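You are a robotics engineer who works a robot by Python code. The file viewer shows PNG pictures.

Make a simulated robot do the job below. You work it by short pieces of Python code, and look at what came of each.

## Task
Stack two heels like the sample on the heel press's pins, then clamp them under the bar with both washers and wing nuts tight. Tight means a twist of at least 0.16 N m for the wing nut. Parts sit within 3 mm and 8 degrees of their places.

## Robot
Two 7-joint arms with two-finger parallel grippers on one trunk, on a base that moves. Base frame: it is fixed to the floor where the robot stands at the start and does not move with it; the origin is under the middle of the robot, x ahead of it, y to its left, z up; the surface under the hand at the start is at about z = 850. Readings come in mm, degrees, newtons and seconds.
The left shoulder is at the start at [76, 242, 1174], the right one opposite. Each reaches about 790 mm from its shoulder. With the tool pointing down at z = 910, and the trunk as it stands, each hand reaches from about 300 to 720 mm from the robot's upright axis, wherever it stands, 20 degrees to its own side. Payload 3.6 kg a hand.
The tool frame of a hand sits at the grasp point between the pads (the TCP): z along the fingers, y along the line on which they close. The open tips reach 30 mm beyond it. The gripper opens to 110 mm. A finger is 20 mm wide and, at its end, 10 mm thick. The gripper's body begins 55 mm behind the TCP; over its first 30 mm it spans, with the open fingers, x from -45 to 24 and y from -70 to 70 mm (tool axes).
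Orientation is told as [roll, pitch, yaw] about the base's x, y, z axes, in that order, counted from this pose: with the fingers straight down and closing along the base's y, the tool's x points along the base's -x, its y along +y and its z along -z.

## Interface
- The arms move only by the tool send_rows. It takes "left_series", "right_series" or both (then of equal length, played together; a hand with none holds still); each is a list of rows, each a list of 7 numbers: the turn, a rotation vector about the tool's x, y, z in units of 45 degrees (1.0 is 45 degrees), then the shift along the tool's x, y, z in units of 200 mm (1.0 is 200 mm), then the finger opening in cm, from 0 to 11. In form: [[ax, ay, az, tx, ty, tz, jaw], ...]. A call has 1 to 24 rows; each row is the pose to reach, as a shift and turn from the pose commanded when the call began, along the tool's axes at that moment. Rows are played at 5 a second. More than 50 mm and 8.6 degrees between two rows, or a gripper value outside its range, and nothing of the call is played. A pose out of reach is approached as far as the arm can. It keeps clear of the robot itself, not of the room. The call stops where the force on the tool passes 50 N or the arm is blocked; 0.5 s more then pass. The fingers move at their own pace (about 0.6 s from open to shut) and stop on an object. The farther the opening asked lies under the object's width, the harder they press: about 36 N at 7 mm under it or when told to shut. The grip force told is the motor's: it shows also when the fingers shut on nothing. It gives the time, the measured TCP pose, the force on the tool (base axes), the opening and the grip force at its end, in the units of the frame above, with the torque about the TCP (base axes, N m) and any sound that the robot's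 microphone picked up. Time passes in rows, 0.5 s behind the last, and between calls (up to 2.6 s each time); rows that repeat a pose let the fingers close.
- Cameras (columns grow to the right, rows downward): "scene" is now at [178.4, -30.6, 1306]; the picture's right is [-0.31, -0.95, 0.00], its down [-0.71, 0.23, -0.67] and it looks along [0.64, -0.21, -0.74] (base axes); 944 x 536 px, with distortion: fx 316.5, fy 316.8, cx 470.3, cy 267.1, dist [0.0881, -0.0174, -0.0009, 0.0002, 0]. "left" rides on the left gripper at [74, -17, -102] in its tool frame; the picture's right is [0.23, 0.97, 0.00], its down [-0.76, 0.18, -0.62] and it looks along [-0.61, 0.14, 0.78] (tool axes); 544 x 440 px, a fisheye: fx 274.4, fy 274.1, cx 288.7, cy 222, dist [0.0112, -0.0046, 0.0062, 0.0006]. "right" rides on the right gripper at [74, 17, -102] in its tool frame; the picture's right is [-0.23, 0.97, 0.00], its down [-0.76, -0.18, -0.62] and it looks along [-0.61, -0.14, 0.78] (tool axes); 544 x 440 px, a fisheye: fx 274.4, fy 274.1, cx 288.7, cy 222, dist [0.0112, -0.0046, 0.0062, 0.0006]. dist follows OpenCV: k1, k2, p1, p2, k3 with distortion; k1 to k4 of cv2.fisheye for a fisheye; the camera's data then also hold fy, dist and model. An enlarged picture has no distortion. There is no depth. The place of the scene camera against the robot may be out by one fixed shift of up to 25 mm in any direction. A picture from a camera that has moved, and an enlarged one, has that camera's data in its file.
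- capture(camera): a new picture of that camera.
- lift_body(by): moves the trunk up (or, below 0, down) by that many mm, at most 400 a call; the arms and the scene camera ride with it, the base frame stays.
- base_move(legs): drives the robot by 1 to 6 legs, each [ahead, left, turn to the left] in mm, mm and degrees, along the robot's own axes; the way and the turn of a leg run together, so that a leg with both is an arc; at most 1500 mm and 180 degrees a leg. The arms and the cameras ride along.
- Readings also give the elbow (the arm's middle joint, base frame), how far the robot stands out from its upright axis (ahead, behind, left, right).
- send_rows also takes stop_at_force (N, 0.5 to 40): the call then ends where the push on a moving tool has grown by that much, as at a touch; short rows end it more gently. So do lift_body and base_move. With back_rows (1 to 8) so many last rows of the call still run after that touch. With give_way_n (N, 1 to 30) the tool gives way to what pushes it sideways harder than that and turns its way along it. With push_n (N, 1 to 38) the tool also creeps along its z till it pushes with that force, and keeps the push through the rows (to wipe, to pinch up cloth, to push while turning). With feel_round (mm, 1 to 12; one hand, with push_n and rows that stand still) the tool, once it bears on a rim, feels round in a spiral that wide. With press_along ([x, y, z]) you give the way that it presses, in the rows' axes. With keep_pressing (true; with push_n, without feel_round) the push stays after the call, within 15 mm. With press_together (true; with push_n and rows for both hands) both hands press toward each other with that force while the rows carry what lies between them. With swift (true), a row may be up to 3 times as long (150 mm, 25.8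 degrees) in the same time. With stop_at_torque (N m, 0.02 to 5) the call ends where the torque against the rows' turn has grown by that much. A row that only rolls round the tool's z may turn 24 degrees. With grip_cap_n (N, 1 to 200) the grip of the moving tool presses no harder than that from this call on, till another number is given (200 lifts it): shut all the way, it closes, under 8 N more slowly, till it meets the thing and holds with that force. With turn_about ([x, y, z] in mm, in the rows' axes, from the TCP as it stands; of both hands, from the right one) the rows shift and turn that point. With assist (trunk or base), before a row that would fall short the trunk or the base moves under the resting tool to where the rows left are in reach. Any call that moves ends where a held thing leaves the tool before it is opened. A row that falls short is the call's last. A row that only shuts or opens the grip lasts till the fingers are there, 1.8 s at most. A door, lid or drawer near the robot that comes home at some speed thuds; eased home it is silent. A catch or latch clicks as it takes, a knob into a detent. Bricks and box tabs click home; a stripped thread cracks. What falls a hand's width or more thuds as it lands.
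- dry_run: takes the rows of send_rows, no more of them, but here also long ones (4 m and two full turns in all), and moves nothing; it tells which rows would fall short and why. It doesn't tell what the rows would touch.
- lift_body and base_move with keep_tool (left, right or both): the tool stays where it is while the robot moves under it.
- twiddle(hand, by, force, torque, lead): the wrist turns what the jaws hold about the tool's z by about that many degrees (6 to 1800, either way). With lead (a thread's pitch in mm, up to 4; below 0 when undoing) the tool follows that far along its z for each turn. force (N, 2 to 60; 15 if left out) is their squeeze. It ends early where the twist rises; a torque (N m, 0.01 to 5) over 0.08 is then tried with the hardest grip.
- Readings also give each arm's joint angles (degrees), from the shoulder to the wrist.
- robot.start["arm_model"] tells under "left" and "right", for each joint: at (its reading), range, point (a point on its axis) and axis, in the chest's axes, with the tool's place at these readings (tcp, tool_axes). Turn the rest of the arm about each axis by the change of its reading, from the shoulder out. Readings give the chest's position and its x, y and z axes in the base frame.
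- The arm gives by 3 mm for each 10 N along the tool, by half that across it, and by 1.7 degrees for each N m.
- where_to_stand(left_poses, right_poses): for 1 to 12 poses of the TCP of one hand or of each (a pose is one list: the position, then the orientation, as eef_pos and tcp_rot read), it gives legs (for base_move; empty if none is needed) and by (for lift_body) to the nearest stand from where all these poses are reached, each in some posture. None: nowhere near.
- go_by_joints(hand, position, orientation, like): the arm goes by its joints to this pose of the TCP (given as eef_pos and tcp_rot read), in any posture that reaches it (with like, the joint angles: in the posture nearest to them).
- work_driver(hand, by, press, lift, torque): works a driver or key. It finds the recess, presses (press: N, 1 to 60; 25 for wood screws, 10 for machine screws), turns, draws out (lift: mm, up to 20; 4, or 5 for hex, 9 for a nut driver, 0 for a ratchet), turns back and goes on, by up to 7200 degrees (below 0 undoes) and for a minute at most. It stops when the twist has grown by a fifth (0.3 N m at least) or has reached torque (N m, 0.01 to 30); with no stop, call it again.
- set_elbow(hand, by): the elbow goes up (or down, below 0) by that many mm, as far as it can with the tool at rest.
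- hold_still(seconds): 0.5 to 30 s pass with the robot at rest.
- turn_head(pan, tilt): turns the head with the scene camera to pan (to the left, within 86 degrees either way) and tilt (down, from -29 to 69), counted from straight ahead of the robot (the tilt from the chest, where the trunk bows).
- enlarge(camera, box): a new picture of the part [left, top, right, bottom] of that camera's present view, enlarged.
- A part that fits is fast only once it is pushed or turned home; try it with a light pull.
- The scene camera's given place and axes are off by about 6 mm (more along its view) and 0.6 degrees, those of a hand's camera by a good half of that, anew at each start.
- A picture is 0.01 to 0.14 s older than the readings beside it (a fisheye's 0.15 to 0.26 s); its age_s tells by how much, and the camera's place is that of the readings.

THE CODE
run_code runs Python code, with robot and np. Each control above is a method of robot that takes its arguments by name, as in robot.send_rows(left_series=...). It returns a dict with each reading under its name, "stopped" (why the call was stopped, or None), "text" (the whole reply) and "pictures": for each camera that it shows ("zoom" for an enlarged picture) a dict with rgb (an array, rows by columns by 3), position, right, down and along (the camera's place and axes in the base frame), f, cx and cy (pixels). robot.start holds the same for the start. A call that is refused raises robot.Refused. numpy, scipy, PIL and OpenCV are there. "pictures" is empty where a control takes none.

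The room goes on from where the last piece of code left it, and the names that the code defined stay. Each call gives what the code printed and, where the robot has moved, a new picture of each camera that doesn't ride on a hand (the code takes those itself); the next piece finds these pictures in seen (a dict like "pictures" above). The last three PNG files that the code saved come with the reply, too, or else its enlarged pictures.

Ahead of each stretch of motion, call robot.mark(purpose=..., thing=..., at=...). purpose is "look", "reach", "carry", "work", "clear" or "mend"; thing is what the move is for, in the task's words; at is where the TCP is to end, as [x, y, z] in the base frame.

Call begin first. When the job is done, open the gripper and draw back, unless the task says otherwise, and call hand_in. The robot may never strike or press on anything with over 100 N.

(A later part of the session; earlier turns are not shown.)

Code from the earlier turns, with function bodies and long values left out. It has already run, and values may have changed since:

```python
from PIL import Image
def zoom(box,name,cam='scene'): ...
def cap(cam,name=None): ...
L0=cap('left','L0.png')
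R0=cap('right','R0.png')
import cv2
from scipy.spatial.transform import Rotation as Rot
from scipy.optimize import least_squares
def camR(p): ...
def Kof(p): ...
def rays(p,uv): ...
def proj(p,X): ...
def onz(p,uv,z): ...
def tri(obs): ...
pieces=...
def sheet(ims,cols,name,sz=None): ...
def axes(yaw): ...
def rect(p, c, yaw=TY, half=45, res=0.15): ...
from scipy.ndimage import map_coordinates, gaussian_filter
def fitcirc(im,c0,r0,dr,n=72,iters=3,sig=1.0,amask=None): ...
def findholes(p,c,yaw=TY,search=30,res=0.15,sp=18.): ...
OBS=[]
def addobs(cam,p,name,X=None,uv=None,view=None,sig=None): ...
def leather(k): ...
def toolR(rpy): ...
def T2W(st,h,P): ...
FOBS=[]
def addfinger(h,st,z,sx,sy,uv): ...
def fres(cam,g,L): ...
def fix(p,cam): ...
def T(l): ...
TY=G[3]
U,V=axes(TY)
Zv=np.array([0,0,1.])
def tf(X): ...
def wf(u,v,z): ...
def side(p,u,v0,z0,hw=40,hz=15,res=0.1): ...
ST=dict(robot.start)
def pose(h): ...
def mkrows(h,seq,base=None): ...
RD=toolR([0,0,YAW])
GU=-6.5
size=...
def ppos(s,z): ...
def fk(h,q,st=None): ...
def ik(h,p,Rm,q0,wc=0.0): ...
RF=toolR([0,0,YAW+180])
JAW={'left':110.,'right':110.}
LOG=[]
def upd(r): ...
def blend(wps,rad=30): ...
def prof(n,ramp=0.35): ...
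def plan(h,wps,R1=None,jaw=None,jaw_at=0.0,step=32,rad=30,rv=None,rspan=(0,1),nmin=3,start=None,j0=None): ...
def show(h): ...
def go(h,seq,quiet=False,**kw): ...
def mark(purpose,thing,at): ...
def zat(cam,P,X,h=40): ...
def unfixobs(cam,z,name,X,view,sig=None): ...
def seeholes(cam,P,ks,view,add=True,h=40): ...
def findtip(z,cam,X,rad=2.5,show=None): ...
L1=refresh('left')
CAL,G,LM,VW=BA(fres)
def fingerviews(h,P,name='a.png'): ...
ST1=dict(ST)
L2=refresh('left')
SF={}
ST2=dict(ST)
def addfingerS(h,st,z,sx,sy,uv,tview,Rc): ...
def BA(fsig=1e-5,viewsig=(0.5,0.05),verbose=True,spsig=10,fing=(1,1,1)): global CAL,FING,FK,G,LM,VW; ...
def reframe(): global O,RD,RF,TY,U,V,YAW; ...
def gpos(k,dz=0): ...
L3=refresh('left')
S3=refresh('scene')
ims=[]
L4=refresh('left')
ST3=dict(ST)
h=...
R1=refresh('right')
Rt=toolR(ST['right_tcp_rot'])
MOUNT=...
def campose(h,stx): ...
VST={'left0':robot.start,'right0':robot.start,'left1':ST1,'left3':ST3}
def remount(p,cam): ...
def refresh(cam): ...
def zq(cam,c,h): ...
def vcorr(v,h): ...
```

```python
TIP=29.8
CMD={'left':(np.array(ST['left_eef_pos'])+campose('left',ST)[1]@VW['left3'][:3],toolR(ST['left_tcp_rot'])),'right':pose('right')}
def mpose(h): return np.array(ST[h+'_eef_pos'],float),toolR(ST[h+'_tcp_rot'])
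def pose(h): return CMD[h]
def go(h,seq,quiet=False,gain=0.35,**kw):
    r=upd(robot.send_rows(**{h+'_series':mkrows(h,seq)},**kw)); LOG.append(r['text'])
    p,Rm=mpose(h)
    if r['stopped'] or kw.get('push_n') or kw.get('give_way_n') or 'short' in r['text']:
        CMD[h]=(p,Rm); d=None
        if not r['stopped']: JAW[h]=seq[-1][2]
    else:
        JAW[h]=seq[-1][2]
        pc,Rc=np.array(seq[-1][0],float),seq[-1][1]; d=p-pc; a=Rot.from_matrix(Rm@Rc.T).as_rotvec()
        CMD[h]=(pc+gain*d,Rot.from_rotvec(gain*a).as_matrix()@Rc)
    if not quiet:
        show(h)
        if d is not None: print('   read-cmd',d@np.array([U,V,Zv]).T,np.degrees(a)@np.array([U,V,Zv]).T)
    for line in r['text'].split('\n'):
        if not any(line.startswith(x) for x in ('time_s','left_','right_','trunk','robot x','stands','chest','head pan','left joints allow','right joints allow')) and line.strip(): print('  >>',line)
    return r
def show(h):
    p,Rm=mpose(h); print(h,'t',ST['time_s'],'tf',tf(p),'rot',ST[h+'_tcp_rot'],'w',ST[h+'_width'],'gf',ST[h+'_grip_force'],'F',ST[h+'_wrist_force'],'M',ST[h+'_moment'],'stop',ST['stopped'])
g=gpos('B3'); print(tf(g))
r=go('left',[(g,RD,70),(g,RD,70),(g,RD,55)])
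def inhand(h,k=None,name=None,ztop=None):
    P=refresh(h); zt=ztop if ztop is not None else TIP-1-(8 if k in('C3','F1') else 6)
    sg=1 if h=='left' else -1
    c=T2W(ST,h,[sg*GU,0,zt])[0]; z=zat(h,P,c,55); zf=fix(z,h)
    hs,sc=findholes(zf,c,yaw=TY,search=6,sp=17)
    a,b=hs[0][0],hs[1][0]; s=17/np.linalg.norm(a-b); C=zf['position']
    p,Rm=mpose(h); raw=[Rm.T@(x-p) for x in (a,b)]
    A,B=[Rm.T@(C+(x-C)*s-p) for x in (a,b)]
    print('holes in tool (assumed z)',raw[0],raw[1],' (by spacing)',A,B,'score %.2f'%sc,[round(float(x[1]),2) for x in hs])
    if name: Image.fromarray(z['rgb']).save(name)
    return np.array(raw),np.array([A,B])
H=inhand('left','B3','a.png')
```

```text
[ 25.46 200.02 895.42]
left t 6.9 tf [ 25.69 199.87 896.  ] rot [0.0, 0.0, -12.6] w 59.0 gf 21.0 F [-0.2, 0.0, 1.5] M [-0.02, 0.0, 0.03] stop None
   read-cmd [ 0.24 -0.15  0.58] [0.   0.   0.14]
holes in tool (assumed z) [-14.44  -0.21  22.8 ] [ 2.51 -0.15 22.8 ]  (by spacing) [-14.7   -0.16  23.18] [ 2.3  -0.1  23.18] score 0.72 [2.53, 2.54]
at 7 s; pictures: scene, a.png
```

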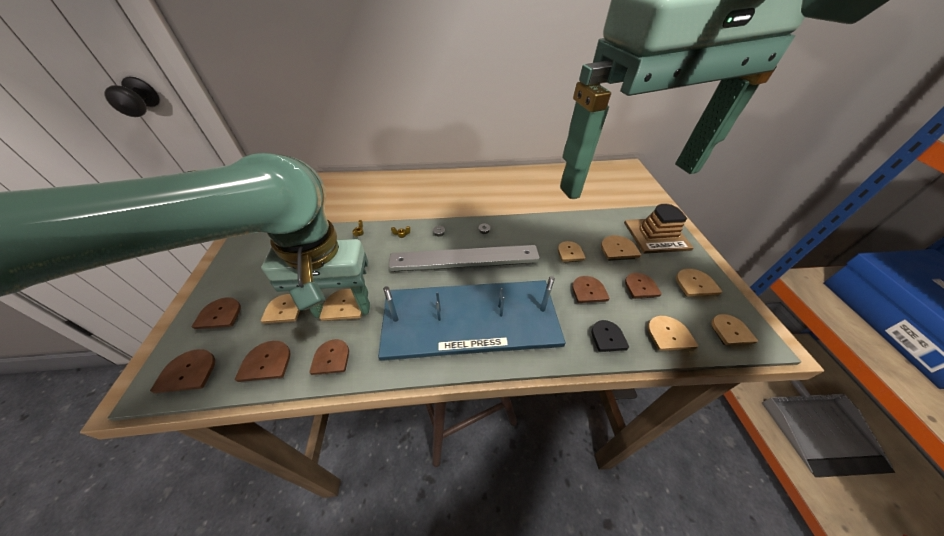

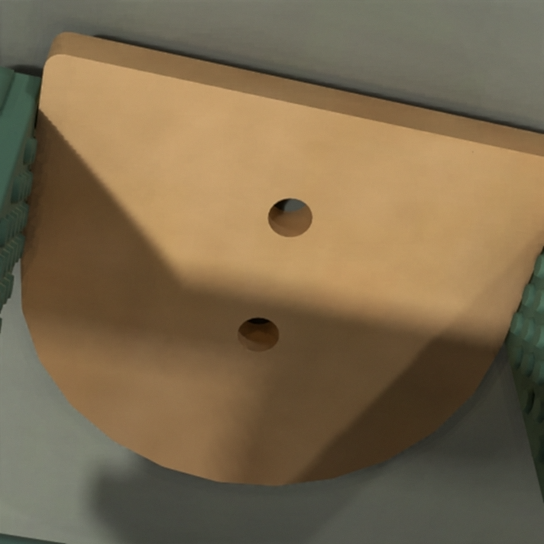

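```python
ZC=997
def pinmid(s): return (LM['p'+s+'n']+LM['p'+s+'f'])/2
def placepose(h,s,Hh,zbot,thick=6):
    # Hh: holes (far, near) in tool; zbot: world z of lift's underside
    R0_=RD if h=='left' else RF
    d=R0_@(Hh[0]-Hh[1]); dyaw=np.arctan2(d@V,d@U)
    Rm=Rot.from_rotvec([0,0,-dyaw]).as_matrix()@R0_
    m=Hh.mean(0)+[0,0,thick]; c=pinmid(s).copy(); c[2]=zbot
    return c-Rm@m,Rm
Hh=H[1]; ZT=pinmid('L')[2]; print(ZT)
p1,R1_=placepose('left','L',Hh,ZT+5)
mark('carry','largest tan lift onto the left pins',placepose('left','L',Hh,873.5)[0])
p0=pose('left')[0]
seq=plan('left',[[*p0[:2],ZC],[*p1[:2],ZC],p1],R1_,step=34,rad=32)
print(len(seq)); r=go('left',seq)
H2=inhand('left','B3')
L5=refresh('left'); Image.fromarray(L5['rgb']).save('a.png')
z=zat('scene',refresh('scene'),pinmid('L'),40); Image.fromarray(z['rgb']).save('b.png')
```

```text
919.4466603960541
11
left t 9.6 tf [ -5.54  49.17 953.8 ] rot [0.0, 0.0, -12.6] w 59.0 gf 20.9 F [0.1, -0.7, -0.4] M [0.01, 0.0, -0.02] stop None
   read-cmd [0.73 1.05 0.18] [ 0.    0.   -0.07]
holes in tool (assumed z) [-14.42  -0.23  22.8 ] [ 2.49 -0.17 22.8 ]  (by spacing) [-14.92  -0.13  23.52] [ 2.08 -0.06 23.52] score 0.88 [2.54, 2.54]
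at 10 s; pictures: scene, a.png, b.png
```

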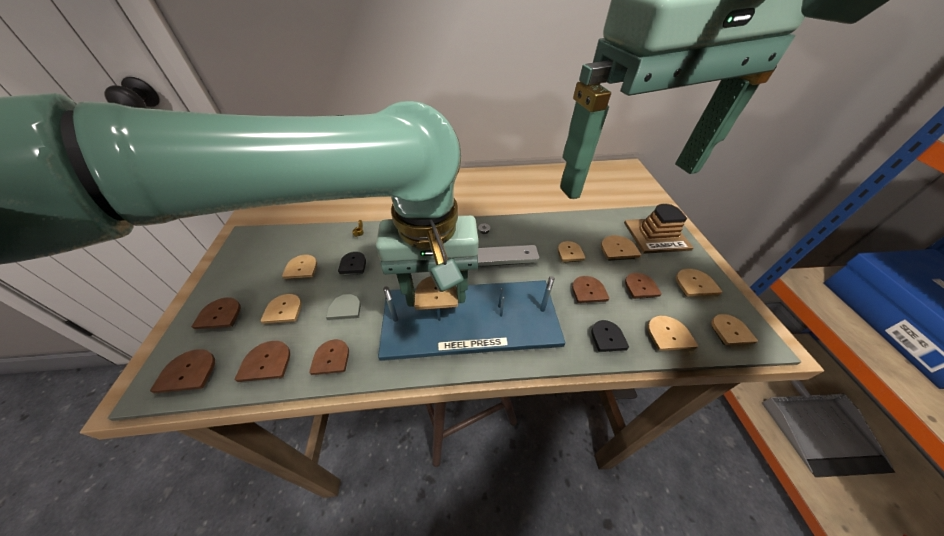

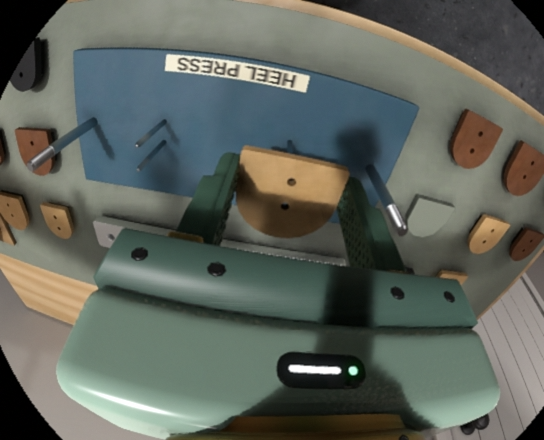

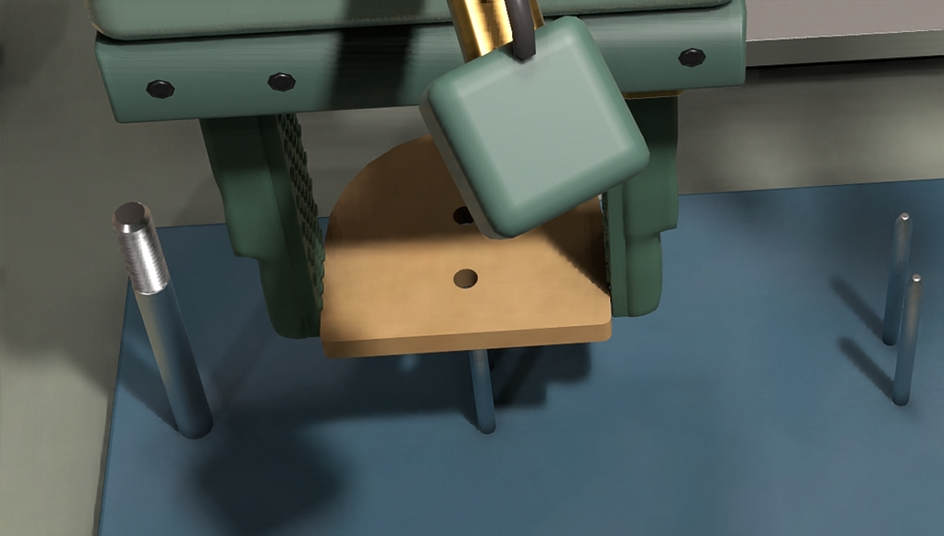

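```python
def seetips(cam,P,names,view,add=True,name=None):
    ims=[]; out={}
    for n in names:
        z=zat(cam,P,LM[n],30)
        if z is None: continue
        zf=fix(z,cam); stud=n[0]=='s'; res=0.06 if stud else 0.03; half=6 if stud else 3
        im,back=rect(zf,LM[n],TY,half=half,res=res); N=im.shape[0]
        R=(3.4 if stud else 0.72)/res
        g=np.stack([gaussian_filter(im[...,i].astype(float),2) for i in range(3)],-1); gy,gx=np.gradient(g.mean(2)); 
        a=np.linspace(0,2*np.pi,48,endpoint=False); best=None
        off=np.arange(-int(1.6/res),int(1.6/res)+1,2); ox,oy=np.meshgrid(off,off); cx=N/2+ox.ravel(); cy=N/2+oy.ravel()
        xs=cx[:,None]+R*np.cos(a); ys=cy[:,None]+R*np.sin(a)
        rg=map_coordinates(gx,[ys,xs],order=1)*np.cos(a)+map_coordinates(gy,[ys,xs],order=1)*np.sin(a)
        sc=np.sqrt(np.abs(rg)).mean(1); i=sc.argmax()
        c,r_,e=fitcirc(im,(cx[i],cy[i]),R,5,sig=2)
        X=back(*c); out[n]=X; print(n,(tf(X)-tf(LM[n]))[:2],round(r_*res,2),round(e*res,3))
        im=im.copy(); cv2.circle(im,(int(round(c[0])),int(round(c[1]))),int(r_),(255,0,0),1); ims.append(im)
        if add: unfixobs(cam,z,n,X,view,sig=0.12)
    if name: sheet(ims,4,name)
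    return out
VST['left5']=dict(ST)
seeholes('left',L5,['A3','A2','B2','B1','D1'],'left5',h=30)
o=seetips('left',L5,['pRn','pRf','sL_','sR_'],'left5',add=False,name='a.png')
```

```text
A3 0.95 [ 0.19 -0.5 ] [ 0.26 -0.55] [2.53, 2.53] True
A2 0.95 [ 0.12 -1.03] [ 0.21 -1.09] [2.51, 2.51] True
B2 0.93 [-0.11 -0.67] [-0.08 -0.74] [2.51, 2.52] True
B1 0.93 [-0.21 -1.23] [-0.14 -1.31] [2.48, 2.48] True
D1 0.95 [ 0.77 -0.02] [0.69 0.03] [2.52, 2.52] True
pRn [0.11 0.24] 0.71 0.035
pRf [0.06 0.35] 0.68 0.029
sL_ [-0.06  0.11] 3.13 0.068
sR_ [0.3  0.13] 3.06 0.037
at 10 s; pictures: a.png
```

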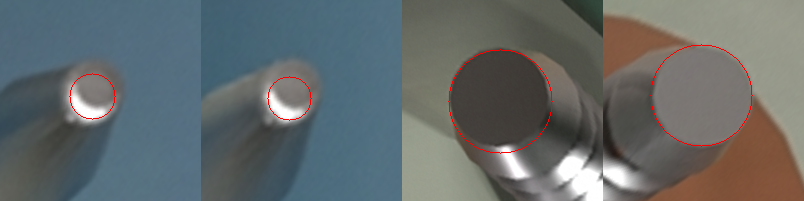

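```python
CMD['left']=mpose('left')
Hh=(H[1]+H2[1])/2
ZP=872.7
pa,Ra=placepose('left','L',Hh,ZT+2); pb,_=placepose('left','L',Hh,ZP+0.7)
print(tf(pa),tf(pb))
seq=[(pa,Ra,55)]+[(pa+(pb-pa)*f,Ra,55) for f in np.linspace(0,1,11)[1:]]
r=go('left',seq,stop_at_force=10,gain=1)
z=zat('scene',refresh('scene'),pinmid('L')-[0,0,30],40); Image.fromarray(z['rgb']).save('b.png')
P=refresh('left'); z=zat('left',P,T2W(ST,'left',[0,0,20])[0],90); Image.fromarray(z['rgb']).save('a.png')
```

```text
[ -6.37  48.11 950.8 ] [ -6.37  48.11 902.75]
left t 12.1 tf [ -6.96  47.31 903.5 ] rot [0.1, 0.0, -12.6] w 59.0 gf 21.1 F [1.1, 1.5, -0.6] M [0.01, -0.02, 0.02] stop None
   read-cmd [-0.59 -0.79  0.75] [ 0.1   0.   -0.06]
at 12 s; pictures: scene, b.png, a.png
```

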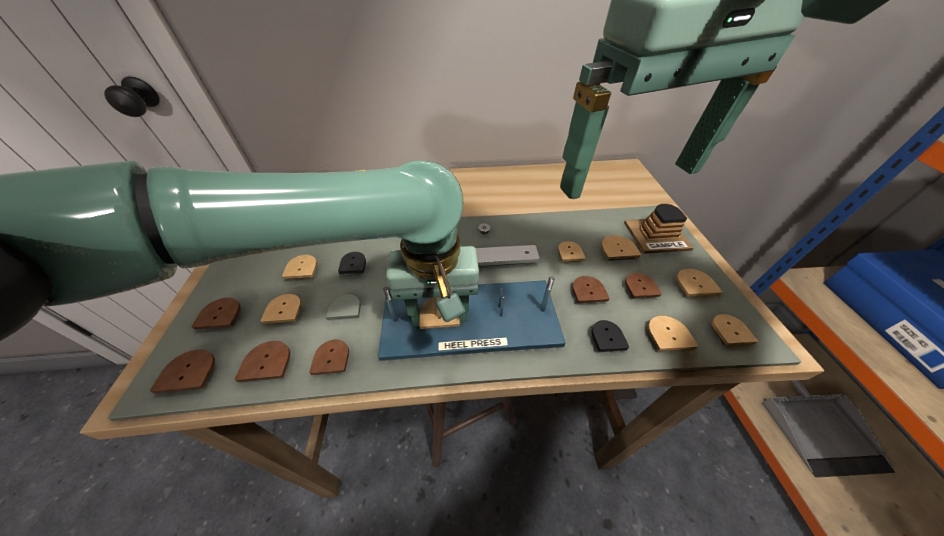

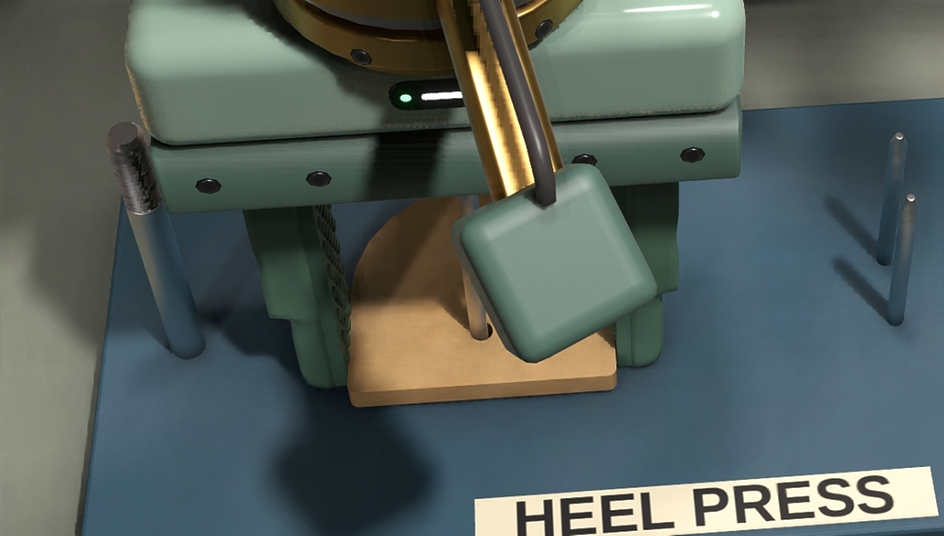

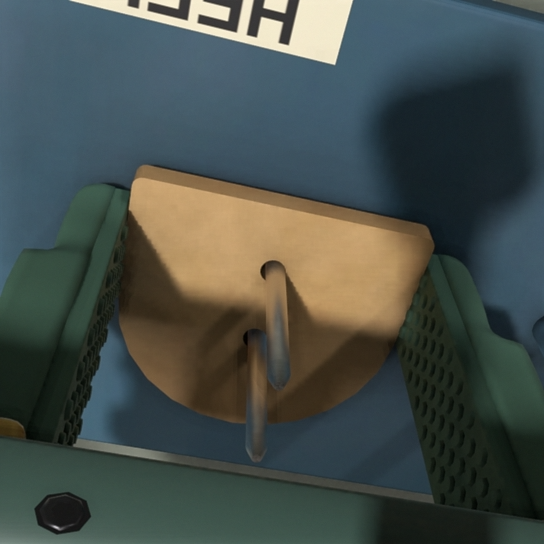

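```python
CMD['left']=(wf(-7.1,47.06,902.8),CMD['left'][1])
RH={'left':RD,'right':RF}
NAME={60:'largest tan lift',57:'largest brown lift',54:'second tan lift',51:'second brown lift',48:'third tan lift',45:'smallest brown lift',42:'smallest tan lift'}
def nm(k): return 'black top piece' if k in('C3','F1') else NAME[size[k]]
def thick(k): return 8 if k in('C3','F1') else 6
HELD={'left':'B3','right':None}
STACK={'L':['B3'],'R':[]}
def reach(h,k,close=True,hover=0,rel=True):
    p0,Ra=pose(h); g=gpos(k,hover); seq=[]; j=JAW[h]
    mark('reach',nm(k),gpos(k))
    if HELD[h]:
        j=size[HELD[h]]+8; seq.append((p0,Ra,j)); HELD[h]=None
    jn=j if size[k]+8<=j<=size[k]+14 else size[k]+10
    seq+=plan(h,[[*p0[:2],ZC],[*g[:2],ZC-(25 if abs(tf(g)[1])>260 else 0)],g],RH[h],jaw=jn,jaw_at=0.45,step=40,rad=[32,45],j0=j)
    if close: seq+=[(g,RH[h],jn),(g,RH[h],size[k]-5)]; HELD[h]=k
    assert len(seq)<=24,len(seq)
    r=go(h,seq,gain=0.1); return r
r=reach('left','A2')
H=inhand('left','A2','a.png')
z=zat('scene',refresh('scene'),pinmid('L')-[0,0,30],40); Image.fromarray(z['rgb']).save('b.png')
```

```text
left t 16.3 tf [-60.64 285.13 893.9 ] rot [0.0, 0.1, -12.5] w 56.2 gf 21.1 F [-1.0, 0.0, 0.8] M [0.0, 0.0, 0.01] stop None
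   read-cmd [-0.22 -0.11 -1.52] [-0.    0.1   0.24]
holes in tool (assumed z) [-16.17   0.    22.78] [ 0.96  0.01 22.81]  (by spacing) [-15.45  -0.14  21.77] [ 1.55 -0.13 21.8 ] score 0.79 [2.56, 2.58]
at 16 s; pictures: scene, a.png, b.png
```

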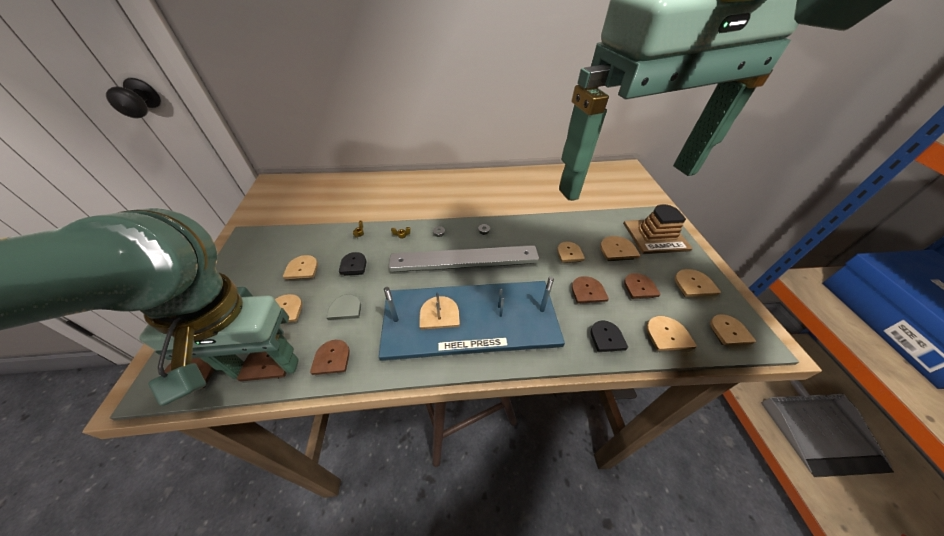

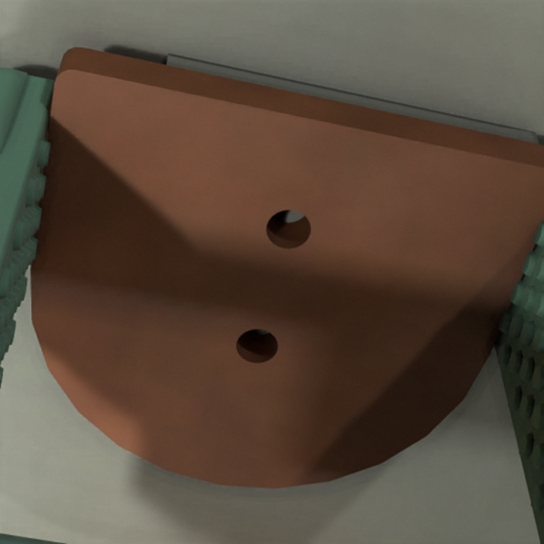

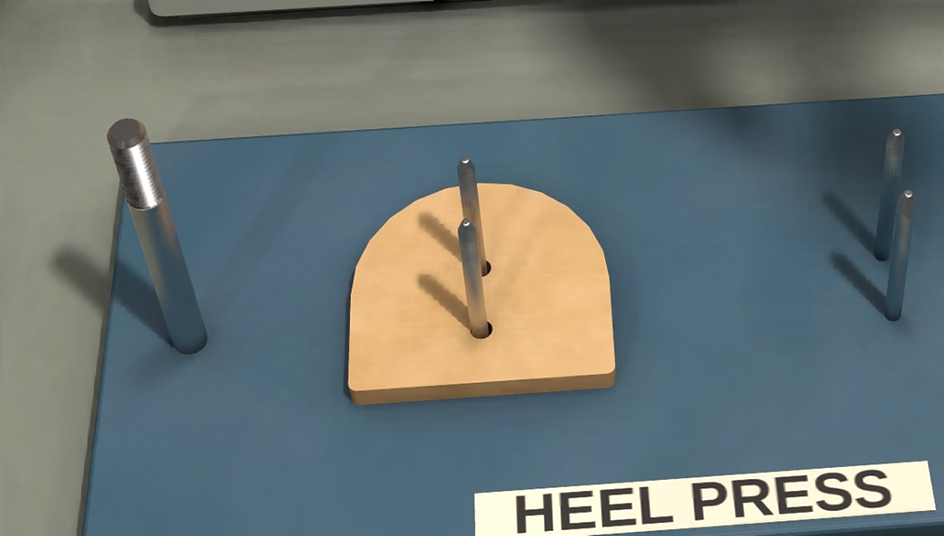

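```python
HH={}
def carry(h,s,H):
    k=HELD[h]; Hh=H[1]; t=thick(k); ZT=pinmid(s)[2]
    p1,R1_=placepose(h,s,Hh,ZT+4,t)
    mark('carry',nm(k)+' onto the %s pins'%('left' if s=='L' else 'right'),placepose(h,s,Hh,ZP+6*len(STACK[s])+1,t)[0])
    p0=pose(h)[0]
    seq=plan(h,[[*p0[:2],ZC-(25 if abs(tf(p0)[1])>260 else 0)],[*p1[:2],ZC+2],p1],R1_,step=38,rad=[45 if abs(tf(p0)[1])>260 else 32,32])
    r=go(h,seq,gain=0.15)
    H2=inhand(h,k); HH[h]=(H[1]+H2[1])/2
    print('slip',(H2[0]-H[0]).round(2).tolist())
    return r
def lower(h,s,gain=0.3,off=(0,0)):
    k=HELD[h]; Hh=HH[h]; t=thick(k); ZT=pinmid(s)[2]
    p,Rm=mpose(h); CMD[h]=(CMD[h][0]+gain*(p-CMD[h][0]),CMD[h][1])
    pa,Ra=placepose(h,s,Hh,ZT+1,t); pb,_=placepose(h,s,Hh,ZP+6*len(STACK[s]),t)
    o=off[0]*U+off[1]*V; pa=pa+o; pb=pb+o
    pb[2]=max(pb[2],ZP+6*len(STACK[s])+TIP)+0.2
    n=int(np.ceil((pa[2]-pb[2])/5)); j=JAW[h]
    seq=[(pa,Ra,j)]+[(pa+(pb-pa)*f,Ra,j) for f in np.linspace(0,1,n+1)[1:]]
    r=go(h,seq,stop_at_force=10,gain=0.1)
    if not r['stopped']: STACK[s].append(k)
    return r
def lookhand(h,name,hh=90):
    P=refresh(h); z=zat(h,P,T2W(ST,h,[0,0,20])[0],hh); Image.fromarray(z['rgb']).save(name)
def lookscene(X,name,hh=40):
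    z=zat('scene',refresh('scene'),X,hh); Image.fromarray(z['rgb']).save(name); return z
r=carry('left','L',H)
o=seetips('left',refresh('left'),['pRn','pRf','sL_','sR_'],'x',add=False,name='a.png')
```

```text
left t 19.3 tf [ -6.54  48.64 952.2 ] rot [-0.1, 0.0, -12.5] w 56.2 gf 21.2 F [0.4, -0.5, -1.2] M [-0.01, -0.01, 0.01] stop None
   read-cmd [0.48 0.49 0.97] [-0.1  -0.    0.21]
holes in tool (assumed z) [-14.66  -0.33  22.8 ] [ 1.34 -0.12 22.8 ]  (by spacing) [-20.33   0.83  30.96] [-3.33  1.06 30.96] score 0.88 [2.44, 2.49]
slip [[1.5, -0.33, 0.02], [0.38, -0.13, -0.01]]
pRn [-0.74  1.21] 0.72 0.025
pRf [-0.89  1.31] 0.68 0.033
sL_ [-1.2  -0.01] 3.19 0.078
sR_ [-0.51  1.76] 3.18 0.045
at 19 s; pictures: scene, a.png
```

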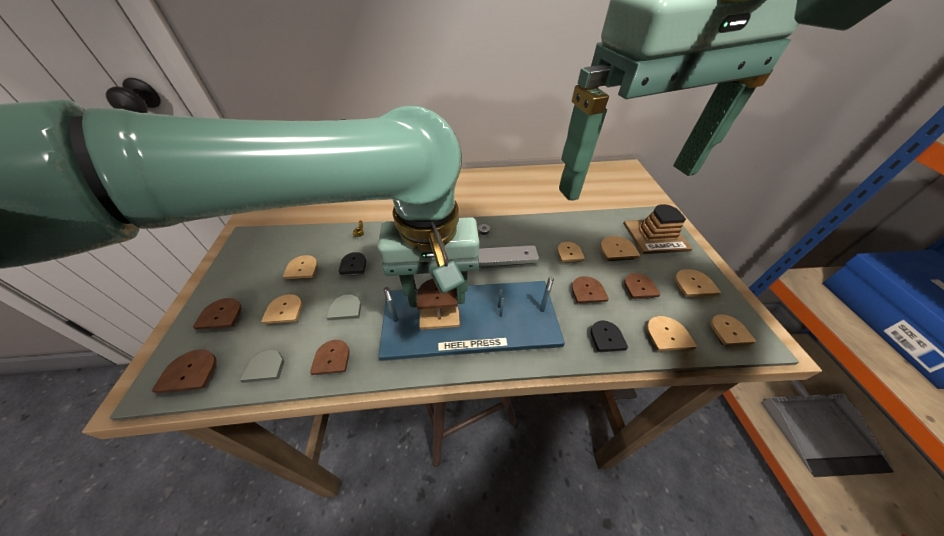

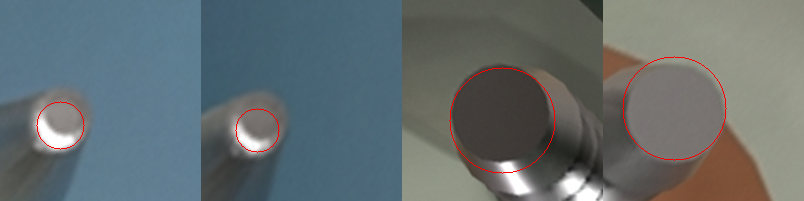

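```python
lookhand('left','a.png',70); lookscene(pinmid('L'),'b.png',30)
```

```text
at 19 s; pictures: a.png, b.png
```

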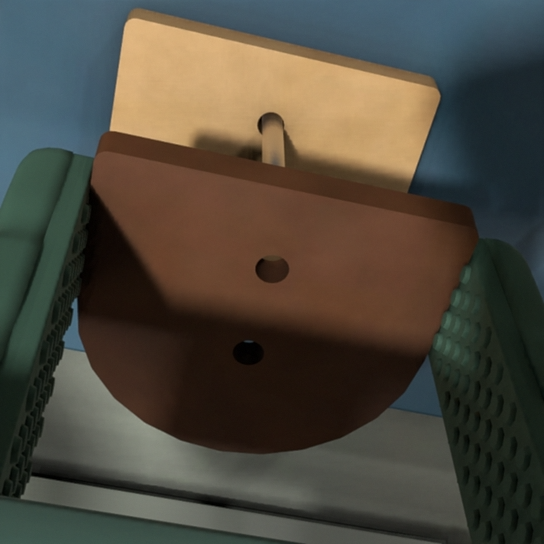

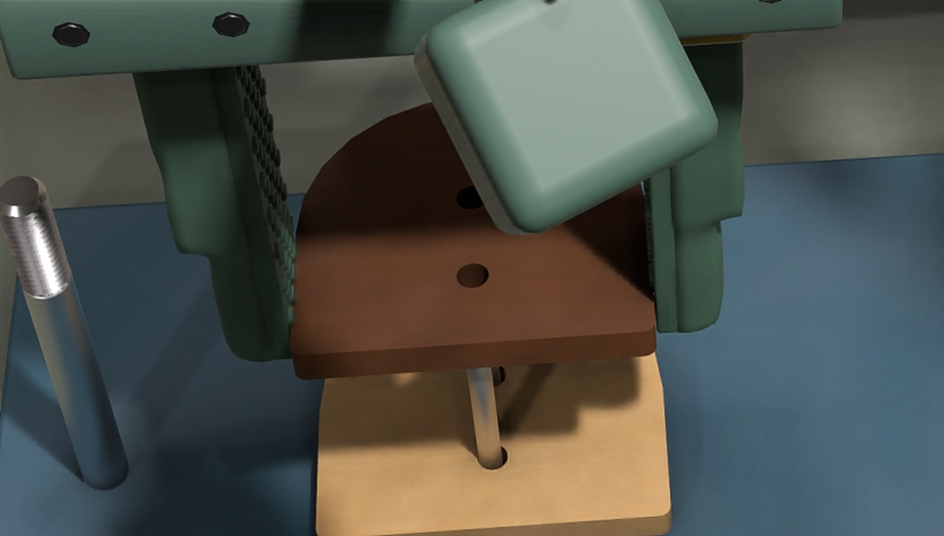

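```python
def outline(W,t=6):
    # piece frame: origin hole mid on top face, x towards round end, y left, z up
    r=W/2; a=np.linspace(-np.pi/2,np.pi/2,25)
    top=np.r_[[[-22.5,-r+2,0],[-22.5,r-2,0],[-20.5,r,0]],np.c_[3.5+r*np.cos(a[::-1]),r*np.sin(a[::-1]),0*a],[[-20.5,-r,0]]]
    b=np.linspace(0,2*np.pi,24); h=[np.c_[s+2.5*np.cos(b),2.5*np.sin(b),0*b] for s in(-8.5,8.5)]
    return [np.r_[top,top[:1]],h[0],h[1],np.array([[-22.5,-r+2,-t],[-22.5,r-2,-t]])]
def draw(z,cam,lines,col=(0,255,0),im=None,gam=0.6):
    if im is None: im=(255*(z['rgb']/255.)**gam).astype(np.uint8)
    for l in lines: cv2.polylines(im,[(proj(fix(z,cam),l)*16).round().astype(np.int32)],False,col,1,cv2.LINE_AA,4)
    return im
P=refresh('left'); zh=zat('left',P,T2W(ST,'left',[-8,0,22])[0],70); zs=zat('scene',refresh('scene'),pinmid('L'),30)
c=T2W(ST,'left',H[1].mean(0))[0]; B=np.array([U,V,Zv])
lines=[c+l@B for l in outline(57)]
Image.fromarray(cv2.resize(draw(zh,'left',lines),None,fx=1.8,fy=1.8)).save('a.png'); Image.fromarray(draw(zs,'scene',lines)).save('b.png')
```

```text
at 19 s; pictures: a.png, b.png
```

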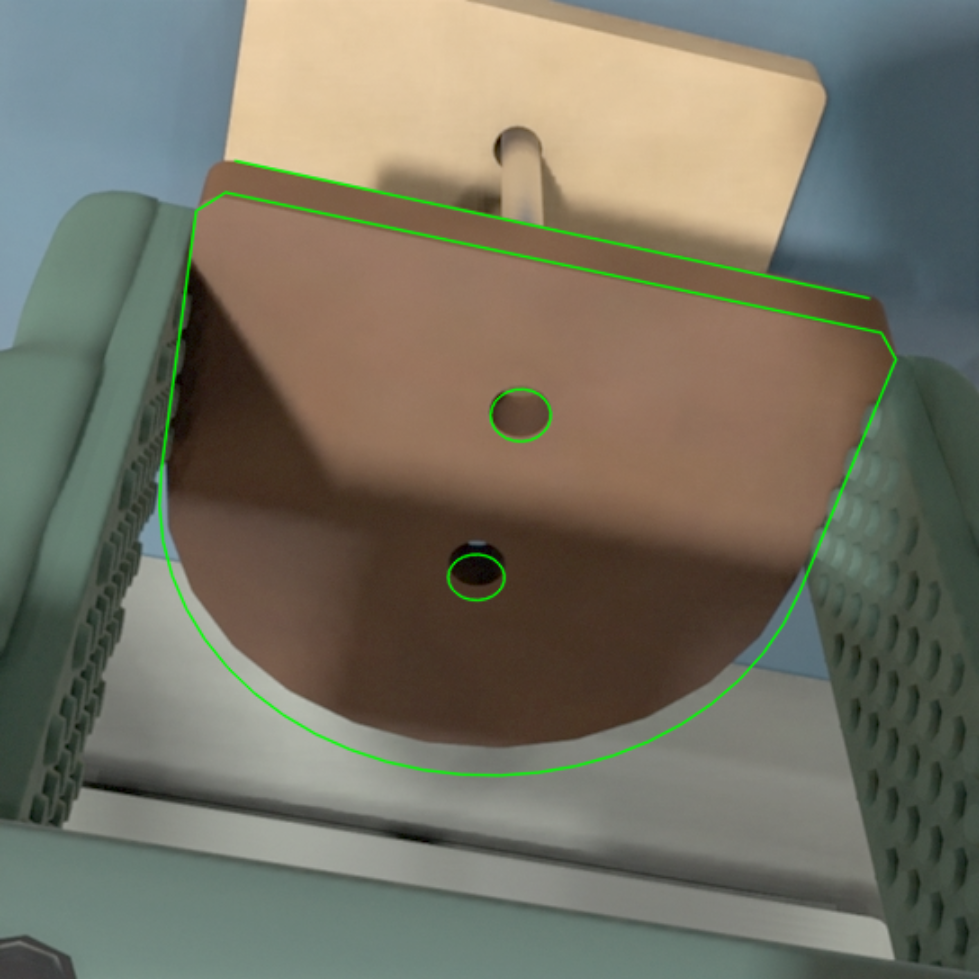

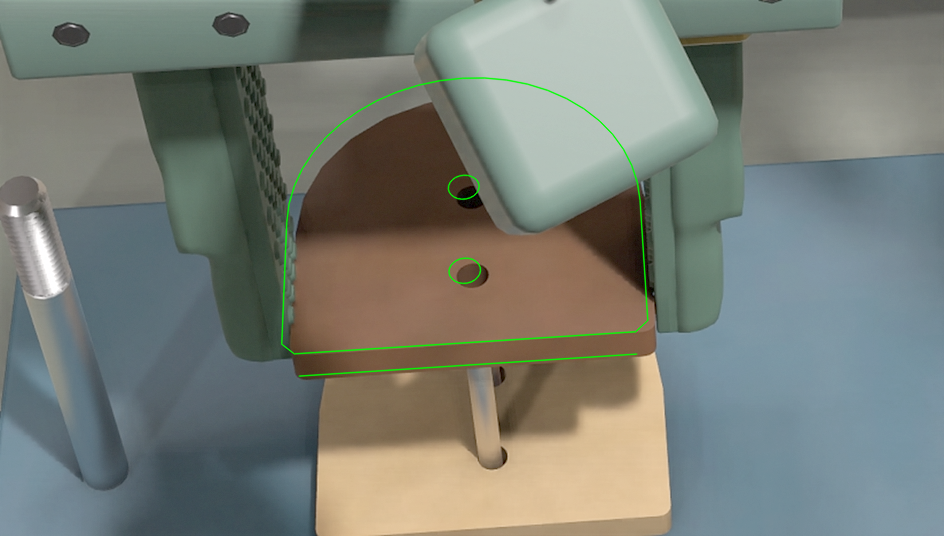

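```python
def modelpts(W,t=6,front=True):
    r=W/2; Pm=[];Tn=[];Wt=[]
    def seg(a,b,n,w):
        a=np.array(a,float);b=np.array(b,float)
        for f in (np.arange(n)+.5)/n: Pm.append(a+(b-a)*f); Tn.append((b-a)/np.linalg.norm(b-a)); Wt.append(w)
    seg([-22.5,-r+4,0],[-22.5,r-4,0],16,1.)
    if front: seg([-22.5,-r+4,-t],[-22.5,r-4,-t],12,.7)
    a=np.radians(np.arange(-75,76,15))
    for a0,a1 in zip(a[:-1],a[1:]): seg([3.5+r*np.cos(a0),r*np.sin(a0),0],[3.5+r*np.cos(a1),r*np.sin(a1),0],3,1. if front else .7)
    for s in(-8.5,8.5):
        for b in np.linspace(0,2*np.pi,20,endpoint=False): Pm.append(np.array([s+2.52*np.cos(b),2.52*np.sin(b),0])); Tn.append(np.array([-np.sin(b),np.cos(b),0])); Wt.append(1.)
    return np.array(Pm),np.array(Tn),np.array(Wt)
def edgefit(views,Pm,Tn,Wt,c0,B0,free=(0,1,2,3,4,5),searches=(9,6,3,2.5),prior=None):
    # views: list of fixed pictures; B0: rows = model axes in world
    x=np.zeros(6); free=list(free)
    F=[np.stack([gaussian_filter(np.log(v['rgb'][...,i].astype(float)+15),1.0) for i in range(3)],-1) for v in views]
    def W(x,Q): return c0+(x[:3]+Rot.from_rotvec(np.radians(x[3:])).apply(Q))@B0
    for sr in searches:
        tg=[]
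        for v,f in zip(views,F):
            uv=proj(v,W(x,Pm)); t=proj(v,W(x,Pm+0.1*Tn))-uv; t/=np.linalg.norm(t,axis=1)[:,None]; n=np.c_[-t[:,1],t[:,0]]
            rr=np.arange(-sr,sr+.01,.25); xs=uv[:,0,None]+n[:,0,None]*rr; ys=uv[:,1,None]+n[:,1,None]*rr
            val=np.stack([map_coordinates(f[...,i],[ys,xs],order=1,mode='nearest') for i in range(3)],-1)
            g=np.linalg.norm(np.gradient(val,axis=1),axis=2); j=g.argmax(1); gm=g.max(1)
            ok=(gm>0.004)&(j>0)&(j<len(rr)-1)&(uv[:,0]>3)&(uv[:,1]>3)&(uv[:,0]<f.shape[1]-3)&(uv[:,1]<f.shape[0]-3)
            tg.append((uv+n*rr[j][:,None],n,ok*Wt))
        def res(y):
            xx=x.copy(); xx[free]=y
            r=[(((proj(v,W(xx,Pm))-q)*n).sum(1)*w) for v,(q,n,w) in zip(views,tg)]
            if prior is not None: r.append(xx/np.array(prior))
            return np.concatenate(r)
        s=least_squares(res,x[free],loss='cauchy',f_scale=max(0.5,sr/5)); x[free]=s.x
    return c0+x[:3]@B0,Rot.from_rotvec(np.radians(x[3:])).as_matrix().T@B0,x,np.percentile(np.abs(s.fun),[50,85])
def heldfit(h,k,name=None):
    P=refresh(h); sg=1 if h=='left' else -1; t=thick(k); p,Rm=mpose(h)
    c=p+Rm@[sg*GU,0,TIP-1-t]; z=zat(h,P,c+(Rm@[-sg,0,0])*2,70); zf=fix(z,h)
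    hs,sc=findholes(zf,c,yaw=TY,search=6,sp=17); c=(hs[0][0]+hs[1][0])/2
    B0=np.array([Rm@[-sg,0,0],Rm@[0,sg,0],Rm@[0,0,-1]]); best=None
    for pit in (0,4,-4):
        B1=Rot.from_rotvec(np.radians([0,pit,0])).as_matrix().T@B0
        o=edgefit([zf],*modelpts(size[k],t,front=(h=='left')),c,B1,prior=[30,30,30,3,30,30])
        if best is None or o[3].sum()<best[3].sum(): best=o
    c,B,x,e=best
    ct=Rm.T@(c-p); Bt=B@Rm; ang=Rot.from_matrix(B0@B.T).as_rotvec(degrees=True)
    print('held',k,'centre in tool',ct,'roll,pitch,yaw',ang,'res',e)
    if name: Image.fromarray(draw(z,h,[c+l@B for l in outline(size[k],t)])).save(name)
    return ct,Bt
HF=heldfit('left','A2','a.png')
```

```text
held A2 centre in tool [-7.32 -0.05 23.75] roll,pitch,yaw [-0.12  4.38 -0.1 ] res [0.01 0.26]
at 19 s; pictures: a.png
```

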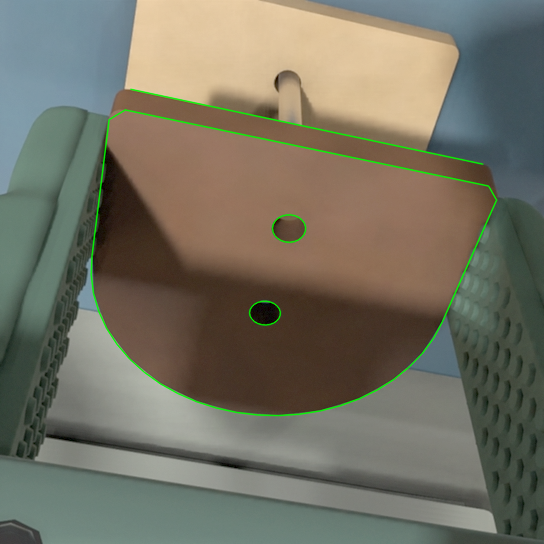

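```python
GONE={'B3','A2'}
def resect(h,verbose=True):
    P=refresh(h); C=fix(P,h)['position']; A=[];b=[]; used=[]
    def add(n,X,w):
        L=LM[n]; rel=(L-C)[:2]/(C[2]-L[2]); d=(X-L)[:2]
        A.extend([w*np.array([-1,0,-rel[0]]),w*np.array([0,-1,-rel[1]])]); b.extend(w*d); used.append(n)
    def vis(X):
        uv=proj(fix(P,h),X)[0]; d=(X-C)/np.linalg.norm(X-C)
        return 15<uv[0]<529 and 15<uv[1]<235 and np.hypot(uv[0]-288,uv[1]-222)<285 and -d[2]>0.5
    for k in pieces:
        if k in GONE or not vis(LM[k]): continue
        z=zat(h,P,LM[k],30); hs,sc=findholes(fix(z,h),LM[k],yaw=TY,search=4,sp=17)
        if sc>0.75 and all(abs(a[1]-2.5)<0.15 and a[2]<0.08 for a in hs): add(k+'f',hs[0][0],.7); add(k+'n',hs[1][0],.7)
    import io,contextlib
    with contextlib.redirect_stdout(io.StringIO()):
        o=seetips(h,P,[n for n in ('pLn','pLf','pRn','pRf','sL_','sR_') if vis(LM[n]) and abs(tf(LM[n])[1]-tf(mpose(h)[0])[1])>50 and not(n[0]=='p' and len(STACK[n[1]])>6)],'x',add=False)
    for n,X in o.items(): add(n,X,1.)
    A=np.array(A);b=np.array(b)
    s=least_squares(lambda x:np.r_[A@x-b,x*0.2],np.zeros(3),loss='soft_l1',f_scale=0.2)
    tp=mpose(h)[0]+s.x
    if verbose: print('resect',used,'true-read',s.x@np.array([U,V,Zv]).T,'true-cmd',(tp-CMD[h][0])@np.array([U,V,Zv]).T,'rms %.2f'%np.sqrt(np.mean((A@s.x-b)**2)))
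    return tp
def placepose(h,s,HF,zbot,t=6):
    ct,Bt=HF; Rm=np.array([U,V,Zv]).T@Bt
    c=pinmid(s).copy(); c[2]=zbot+t
    return c-Rm@ct,Rm
def lower(h,s,HF,gain=0.4):
    k=HELD[h]; t=thick(k); ZT=pinmid(s)[2]
    tp=resect(h); d=tp-CMD[h][0]; CMD[h]=(CMD[h][0]+gain*d,CMD[h][1])
    zs=ZP+6*len(STACK[s])
    pa,Ra=placepose(h,s,HF,ZT+2,t); pb,_=placepose(h,s,HF,zs,t)
    low=min((Ra@[x,0,TIP])[2] for x in(-10,10))
    pb[2]=max(pb[2],zs-low)+0.2
    n=int(np.ceil((pa[2]-pb[2])/5)); j=JAW[h]
    turn=np.degrees(Rot.from_matrix(Ra@CMD[h][1].T).magnitude())
    seq=[(pa,Ra,j)]*(2 if turn>1.5 else 1)+[(pa+(pb-pa)*f,Ra,j) for f in np.linspace(0,1,n+1)[1:]]
    r=go(h,seq,stop_at_force=10,gain=0.1)
    if not r['stopped']: STACK[s].append(k)
    return r
r=lower('left','L',HF)
HF2=heldfit('left','A2','a.png'); z=lookscene(pinmid('L')-[0,0,30],'b.png',30)
```

```text
resect ['A3f', 'A3n', 'D1f', 'D1n', 'pRn', 'pRf', 'sR_'] true-read [ 0.08 -0.56  1.03] true-cmd [ 0.48 -0.15  1.85] rms 0.18
left t 21.9 tf [ -9.01  47.77 910.  ] rot [-0.1, -4.7, -12.7] w 56.2 gf 20.6 F [-0.4, -0.1, 4.2] M [-0.04, -0.14, 0.06] stop None
   read-cmd [ 0.17 -0.23  0.62] [-0.22 -0.32 -0.07]
held A2 centre in tool [-5.35 -2.73 14.75] roll,pitch,yaw [ 0.57 12.97  0.36] res [0.01 0.93]
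at 22 s; pictures: scene, a.png, b.png
```

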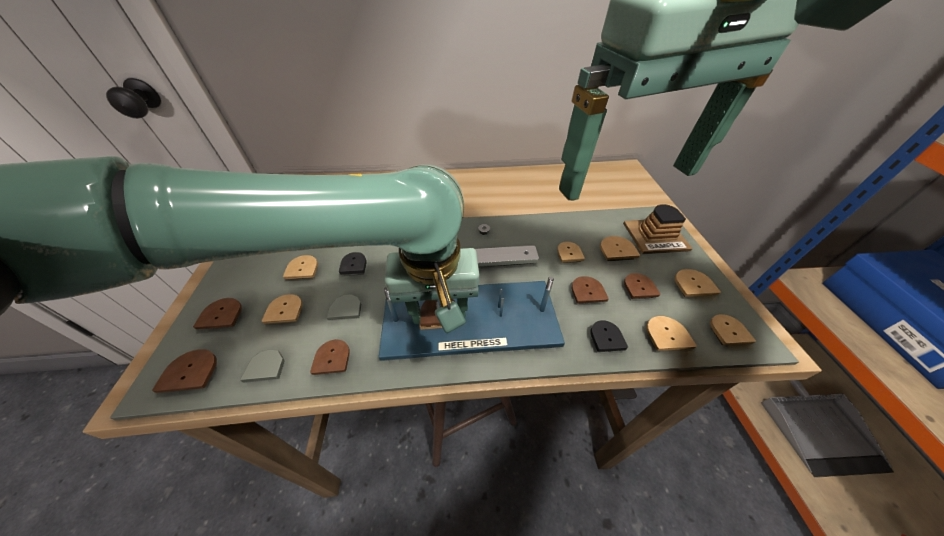

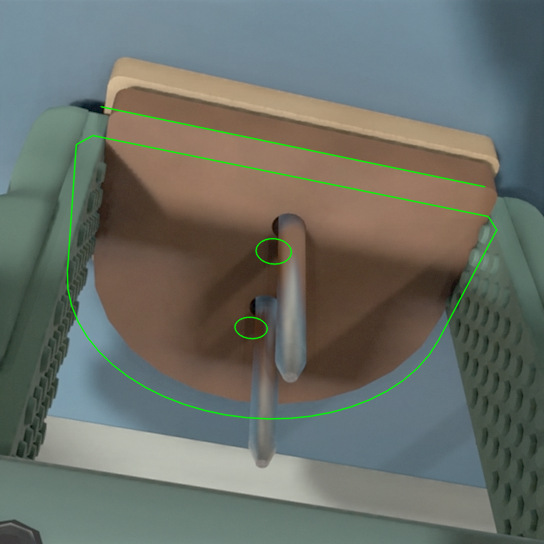

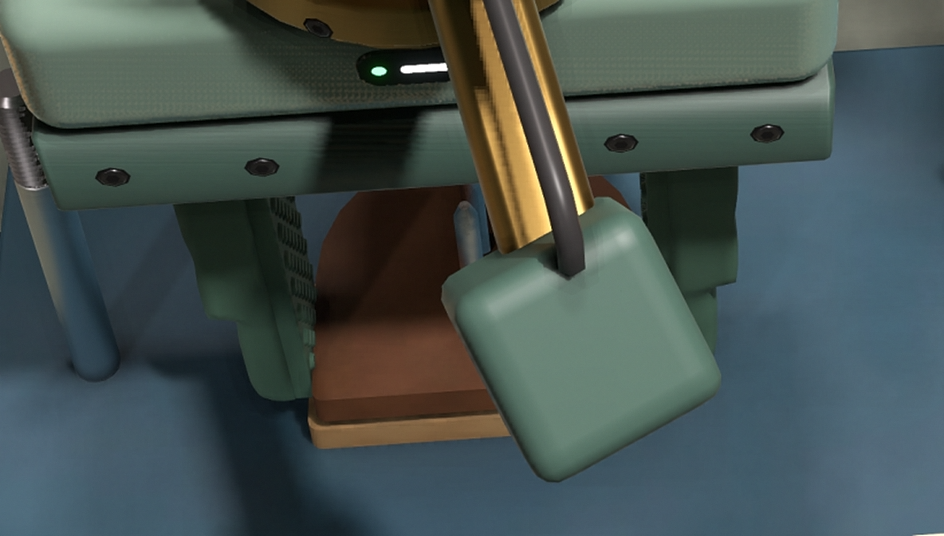

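```python
SQ=7
def reach(h,k,close=True,hover=0):
    p0,Ra=pose(h); g=gpos(k,hover); seq=[]; j=JAW[h]
    mark('reach',nm(k),gpos(k))
    if HELD[h]:
        j=size[HELD[h]]+8; seq.append((p0,Ra,j)); HELD[h]=None
    jn=j if size[k]+8<=j<=size[k]+14 else size[k]+10
    seq+=plan(h,[[*p0[:2],ZC],[*g[:2],ZC-(25 if abs(tf(g)[1])>260 else 0)],g],RH[h],jaw=jn,jaw_at=0.45,step=42,rad=[32,45],j0=j,rspan=(0.1,0.8))
    if close: seq+=[(g,RH[h],jn),(g,RH[h],size[k]-SQ)]; HELD[h]=k; GONE.add(k)
    assert len(seq)<=24,len(seq)
    r=go(h,seq,gain=0.1); return r
r=reach('left','A1')
HFL=heldfit('left','A1','a.png')
z=lookscene(pinmid('L')-[0,0,30],'b.png',30)
```

```text
left t 27.4 tf [-63.78 380.18 894.4 ] rot [0.0, -0.1, -12.8] w 56.0 gf 28.3 F [0.2, 0.3, 1.8] M [0.03, -0.01, -0.03] stop None
   read-cmd [ 0.36  0.94 -1.02] [-0.   -0.1  -0.06]
held A1 centre in tool [-7.9  -0.07 22.16] roll,pitch,yaw [-0.14 -0.12  0.02] res [0.21 0.28]
at 27 s; pictures: scene, a.png, b.png
```

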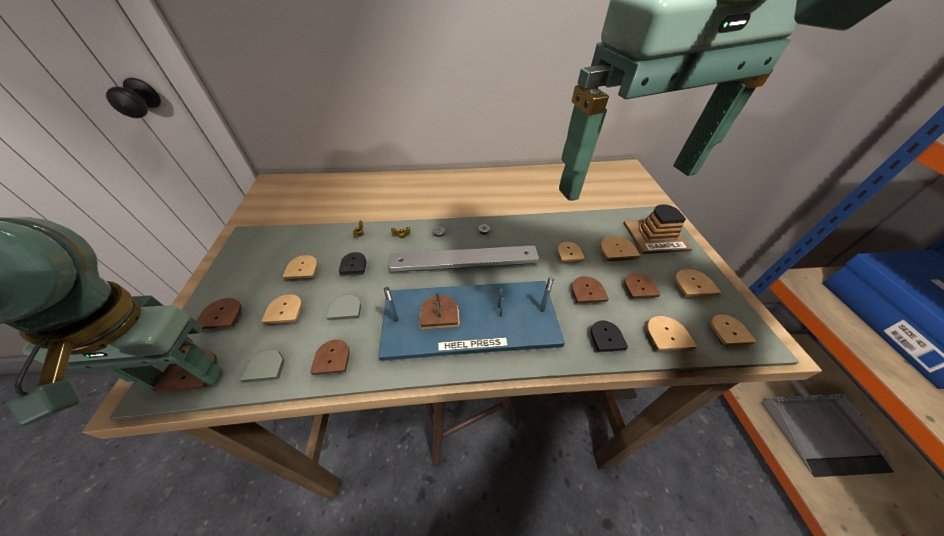

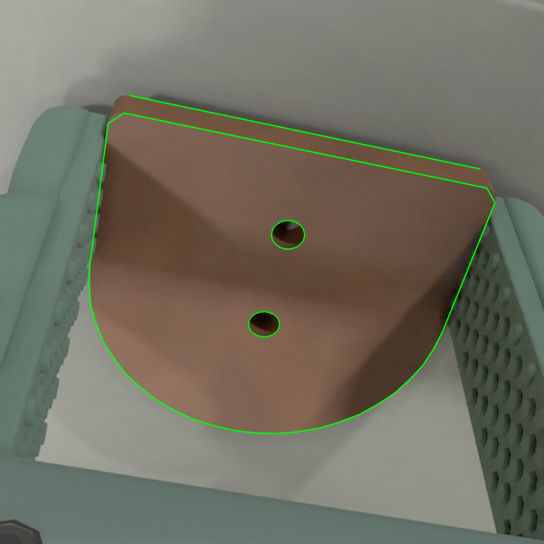

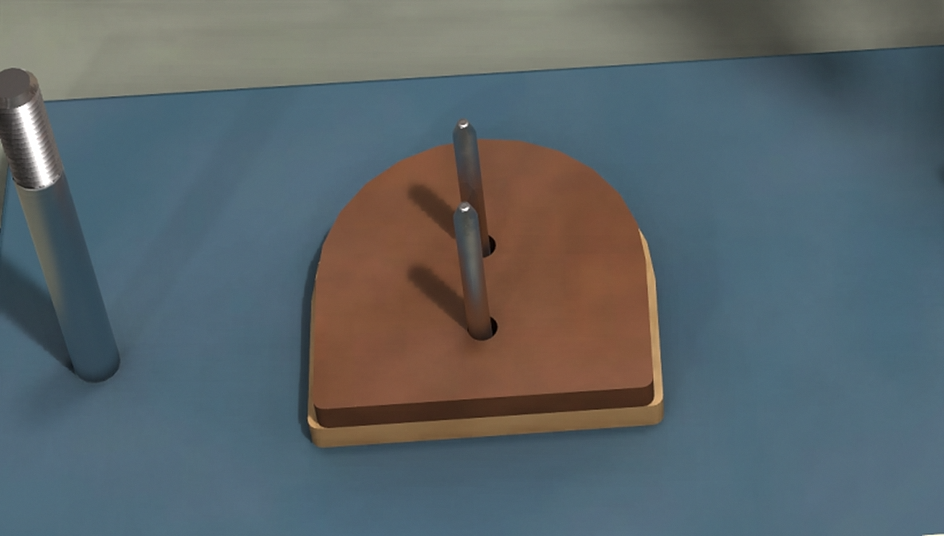

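```python
CMD['right']=mpose('right')
h='right'; g=gpos('D2',48); p0,Ra=pose(h)
rv=Rot.from_matrix(Ra.T@RF).as_rotvec(degrees=True); print(rv)
ang=np.linalg.norm(rv); ax=rv/ang
if rv[2]<0: rv=-ax*(360-ang)
print(rv)
Pp,s=blend([p0,gpos('D2',125),g],70); seq=[]
for f in prof(23,0.3):
    p=np.array([np.interp(f*s[-1],s,Pp[:,i]) for i in range(3)])
    seq.append((p,Ra@Rot.from_rotvec(rv*min(1,f/0.93),degrees=True).as_matrix(),110 if f<0.2 else 68))
rows=mkrows(h,seq)
print(robot.dry_run(right_series=rows)['text'])
```

```text
[   0.15   -0.02 -167.26]
[ -0.17   0.02 192.74]
right hand would fall short: row 19 (row 19: joint 7 at its end (1 is at the shoulder); short by 8.0 mm and 184.0 degrees; another posture of the arm reaches the last pose; with assist the robot looks for a place from which the rows are in reach)
at 27 s; pictures: scene
```

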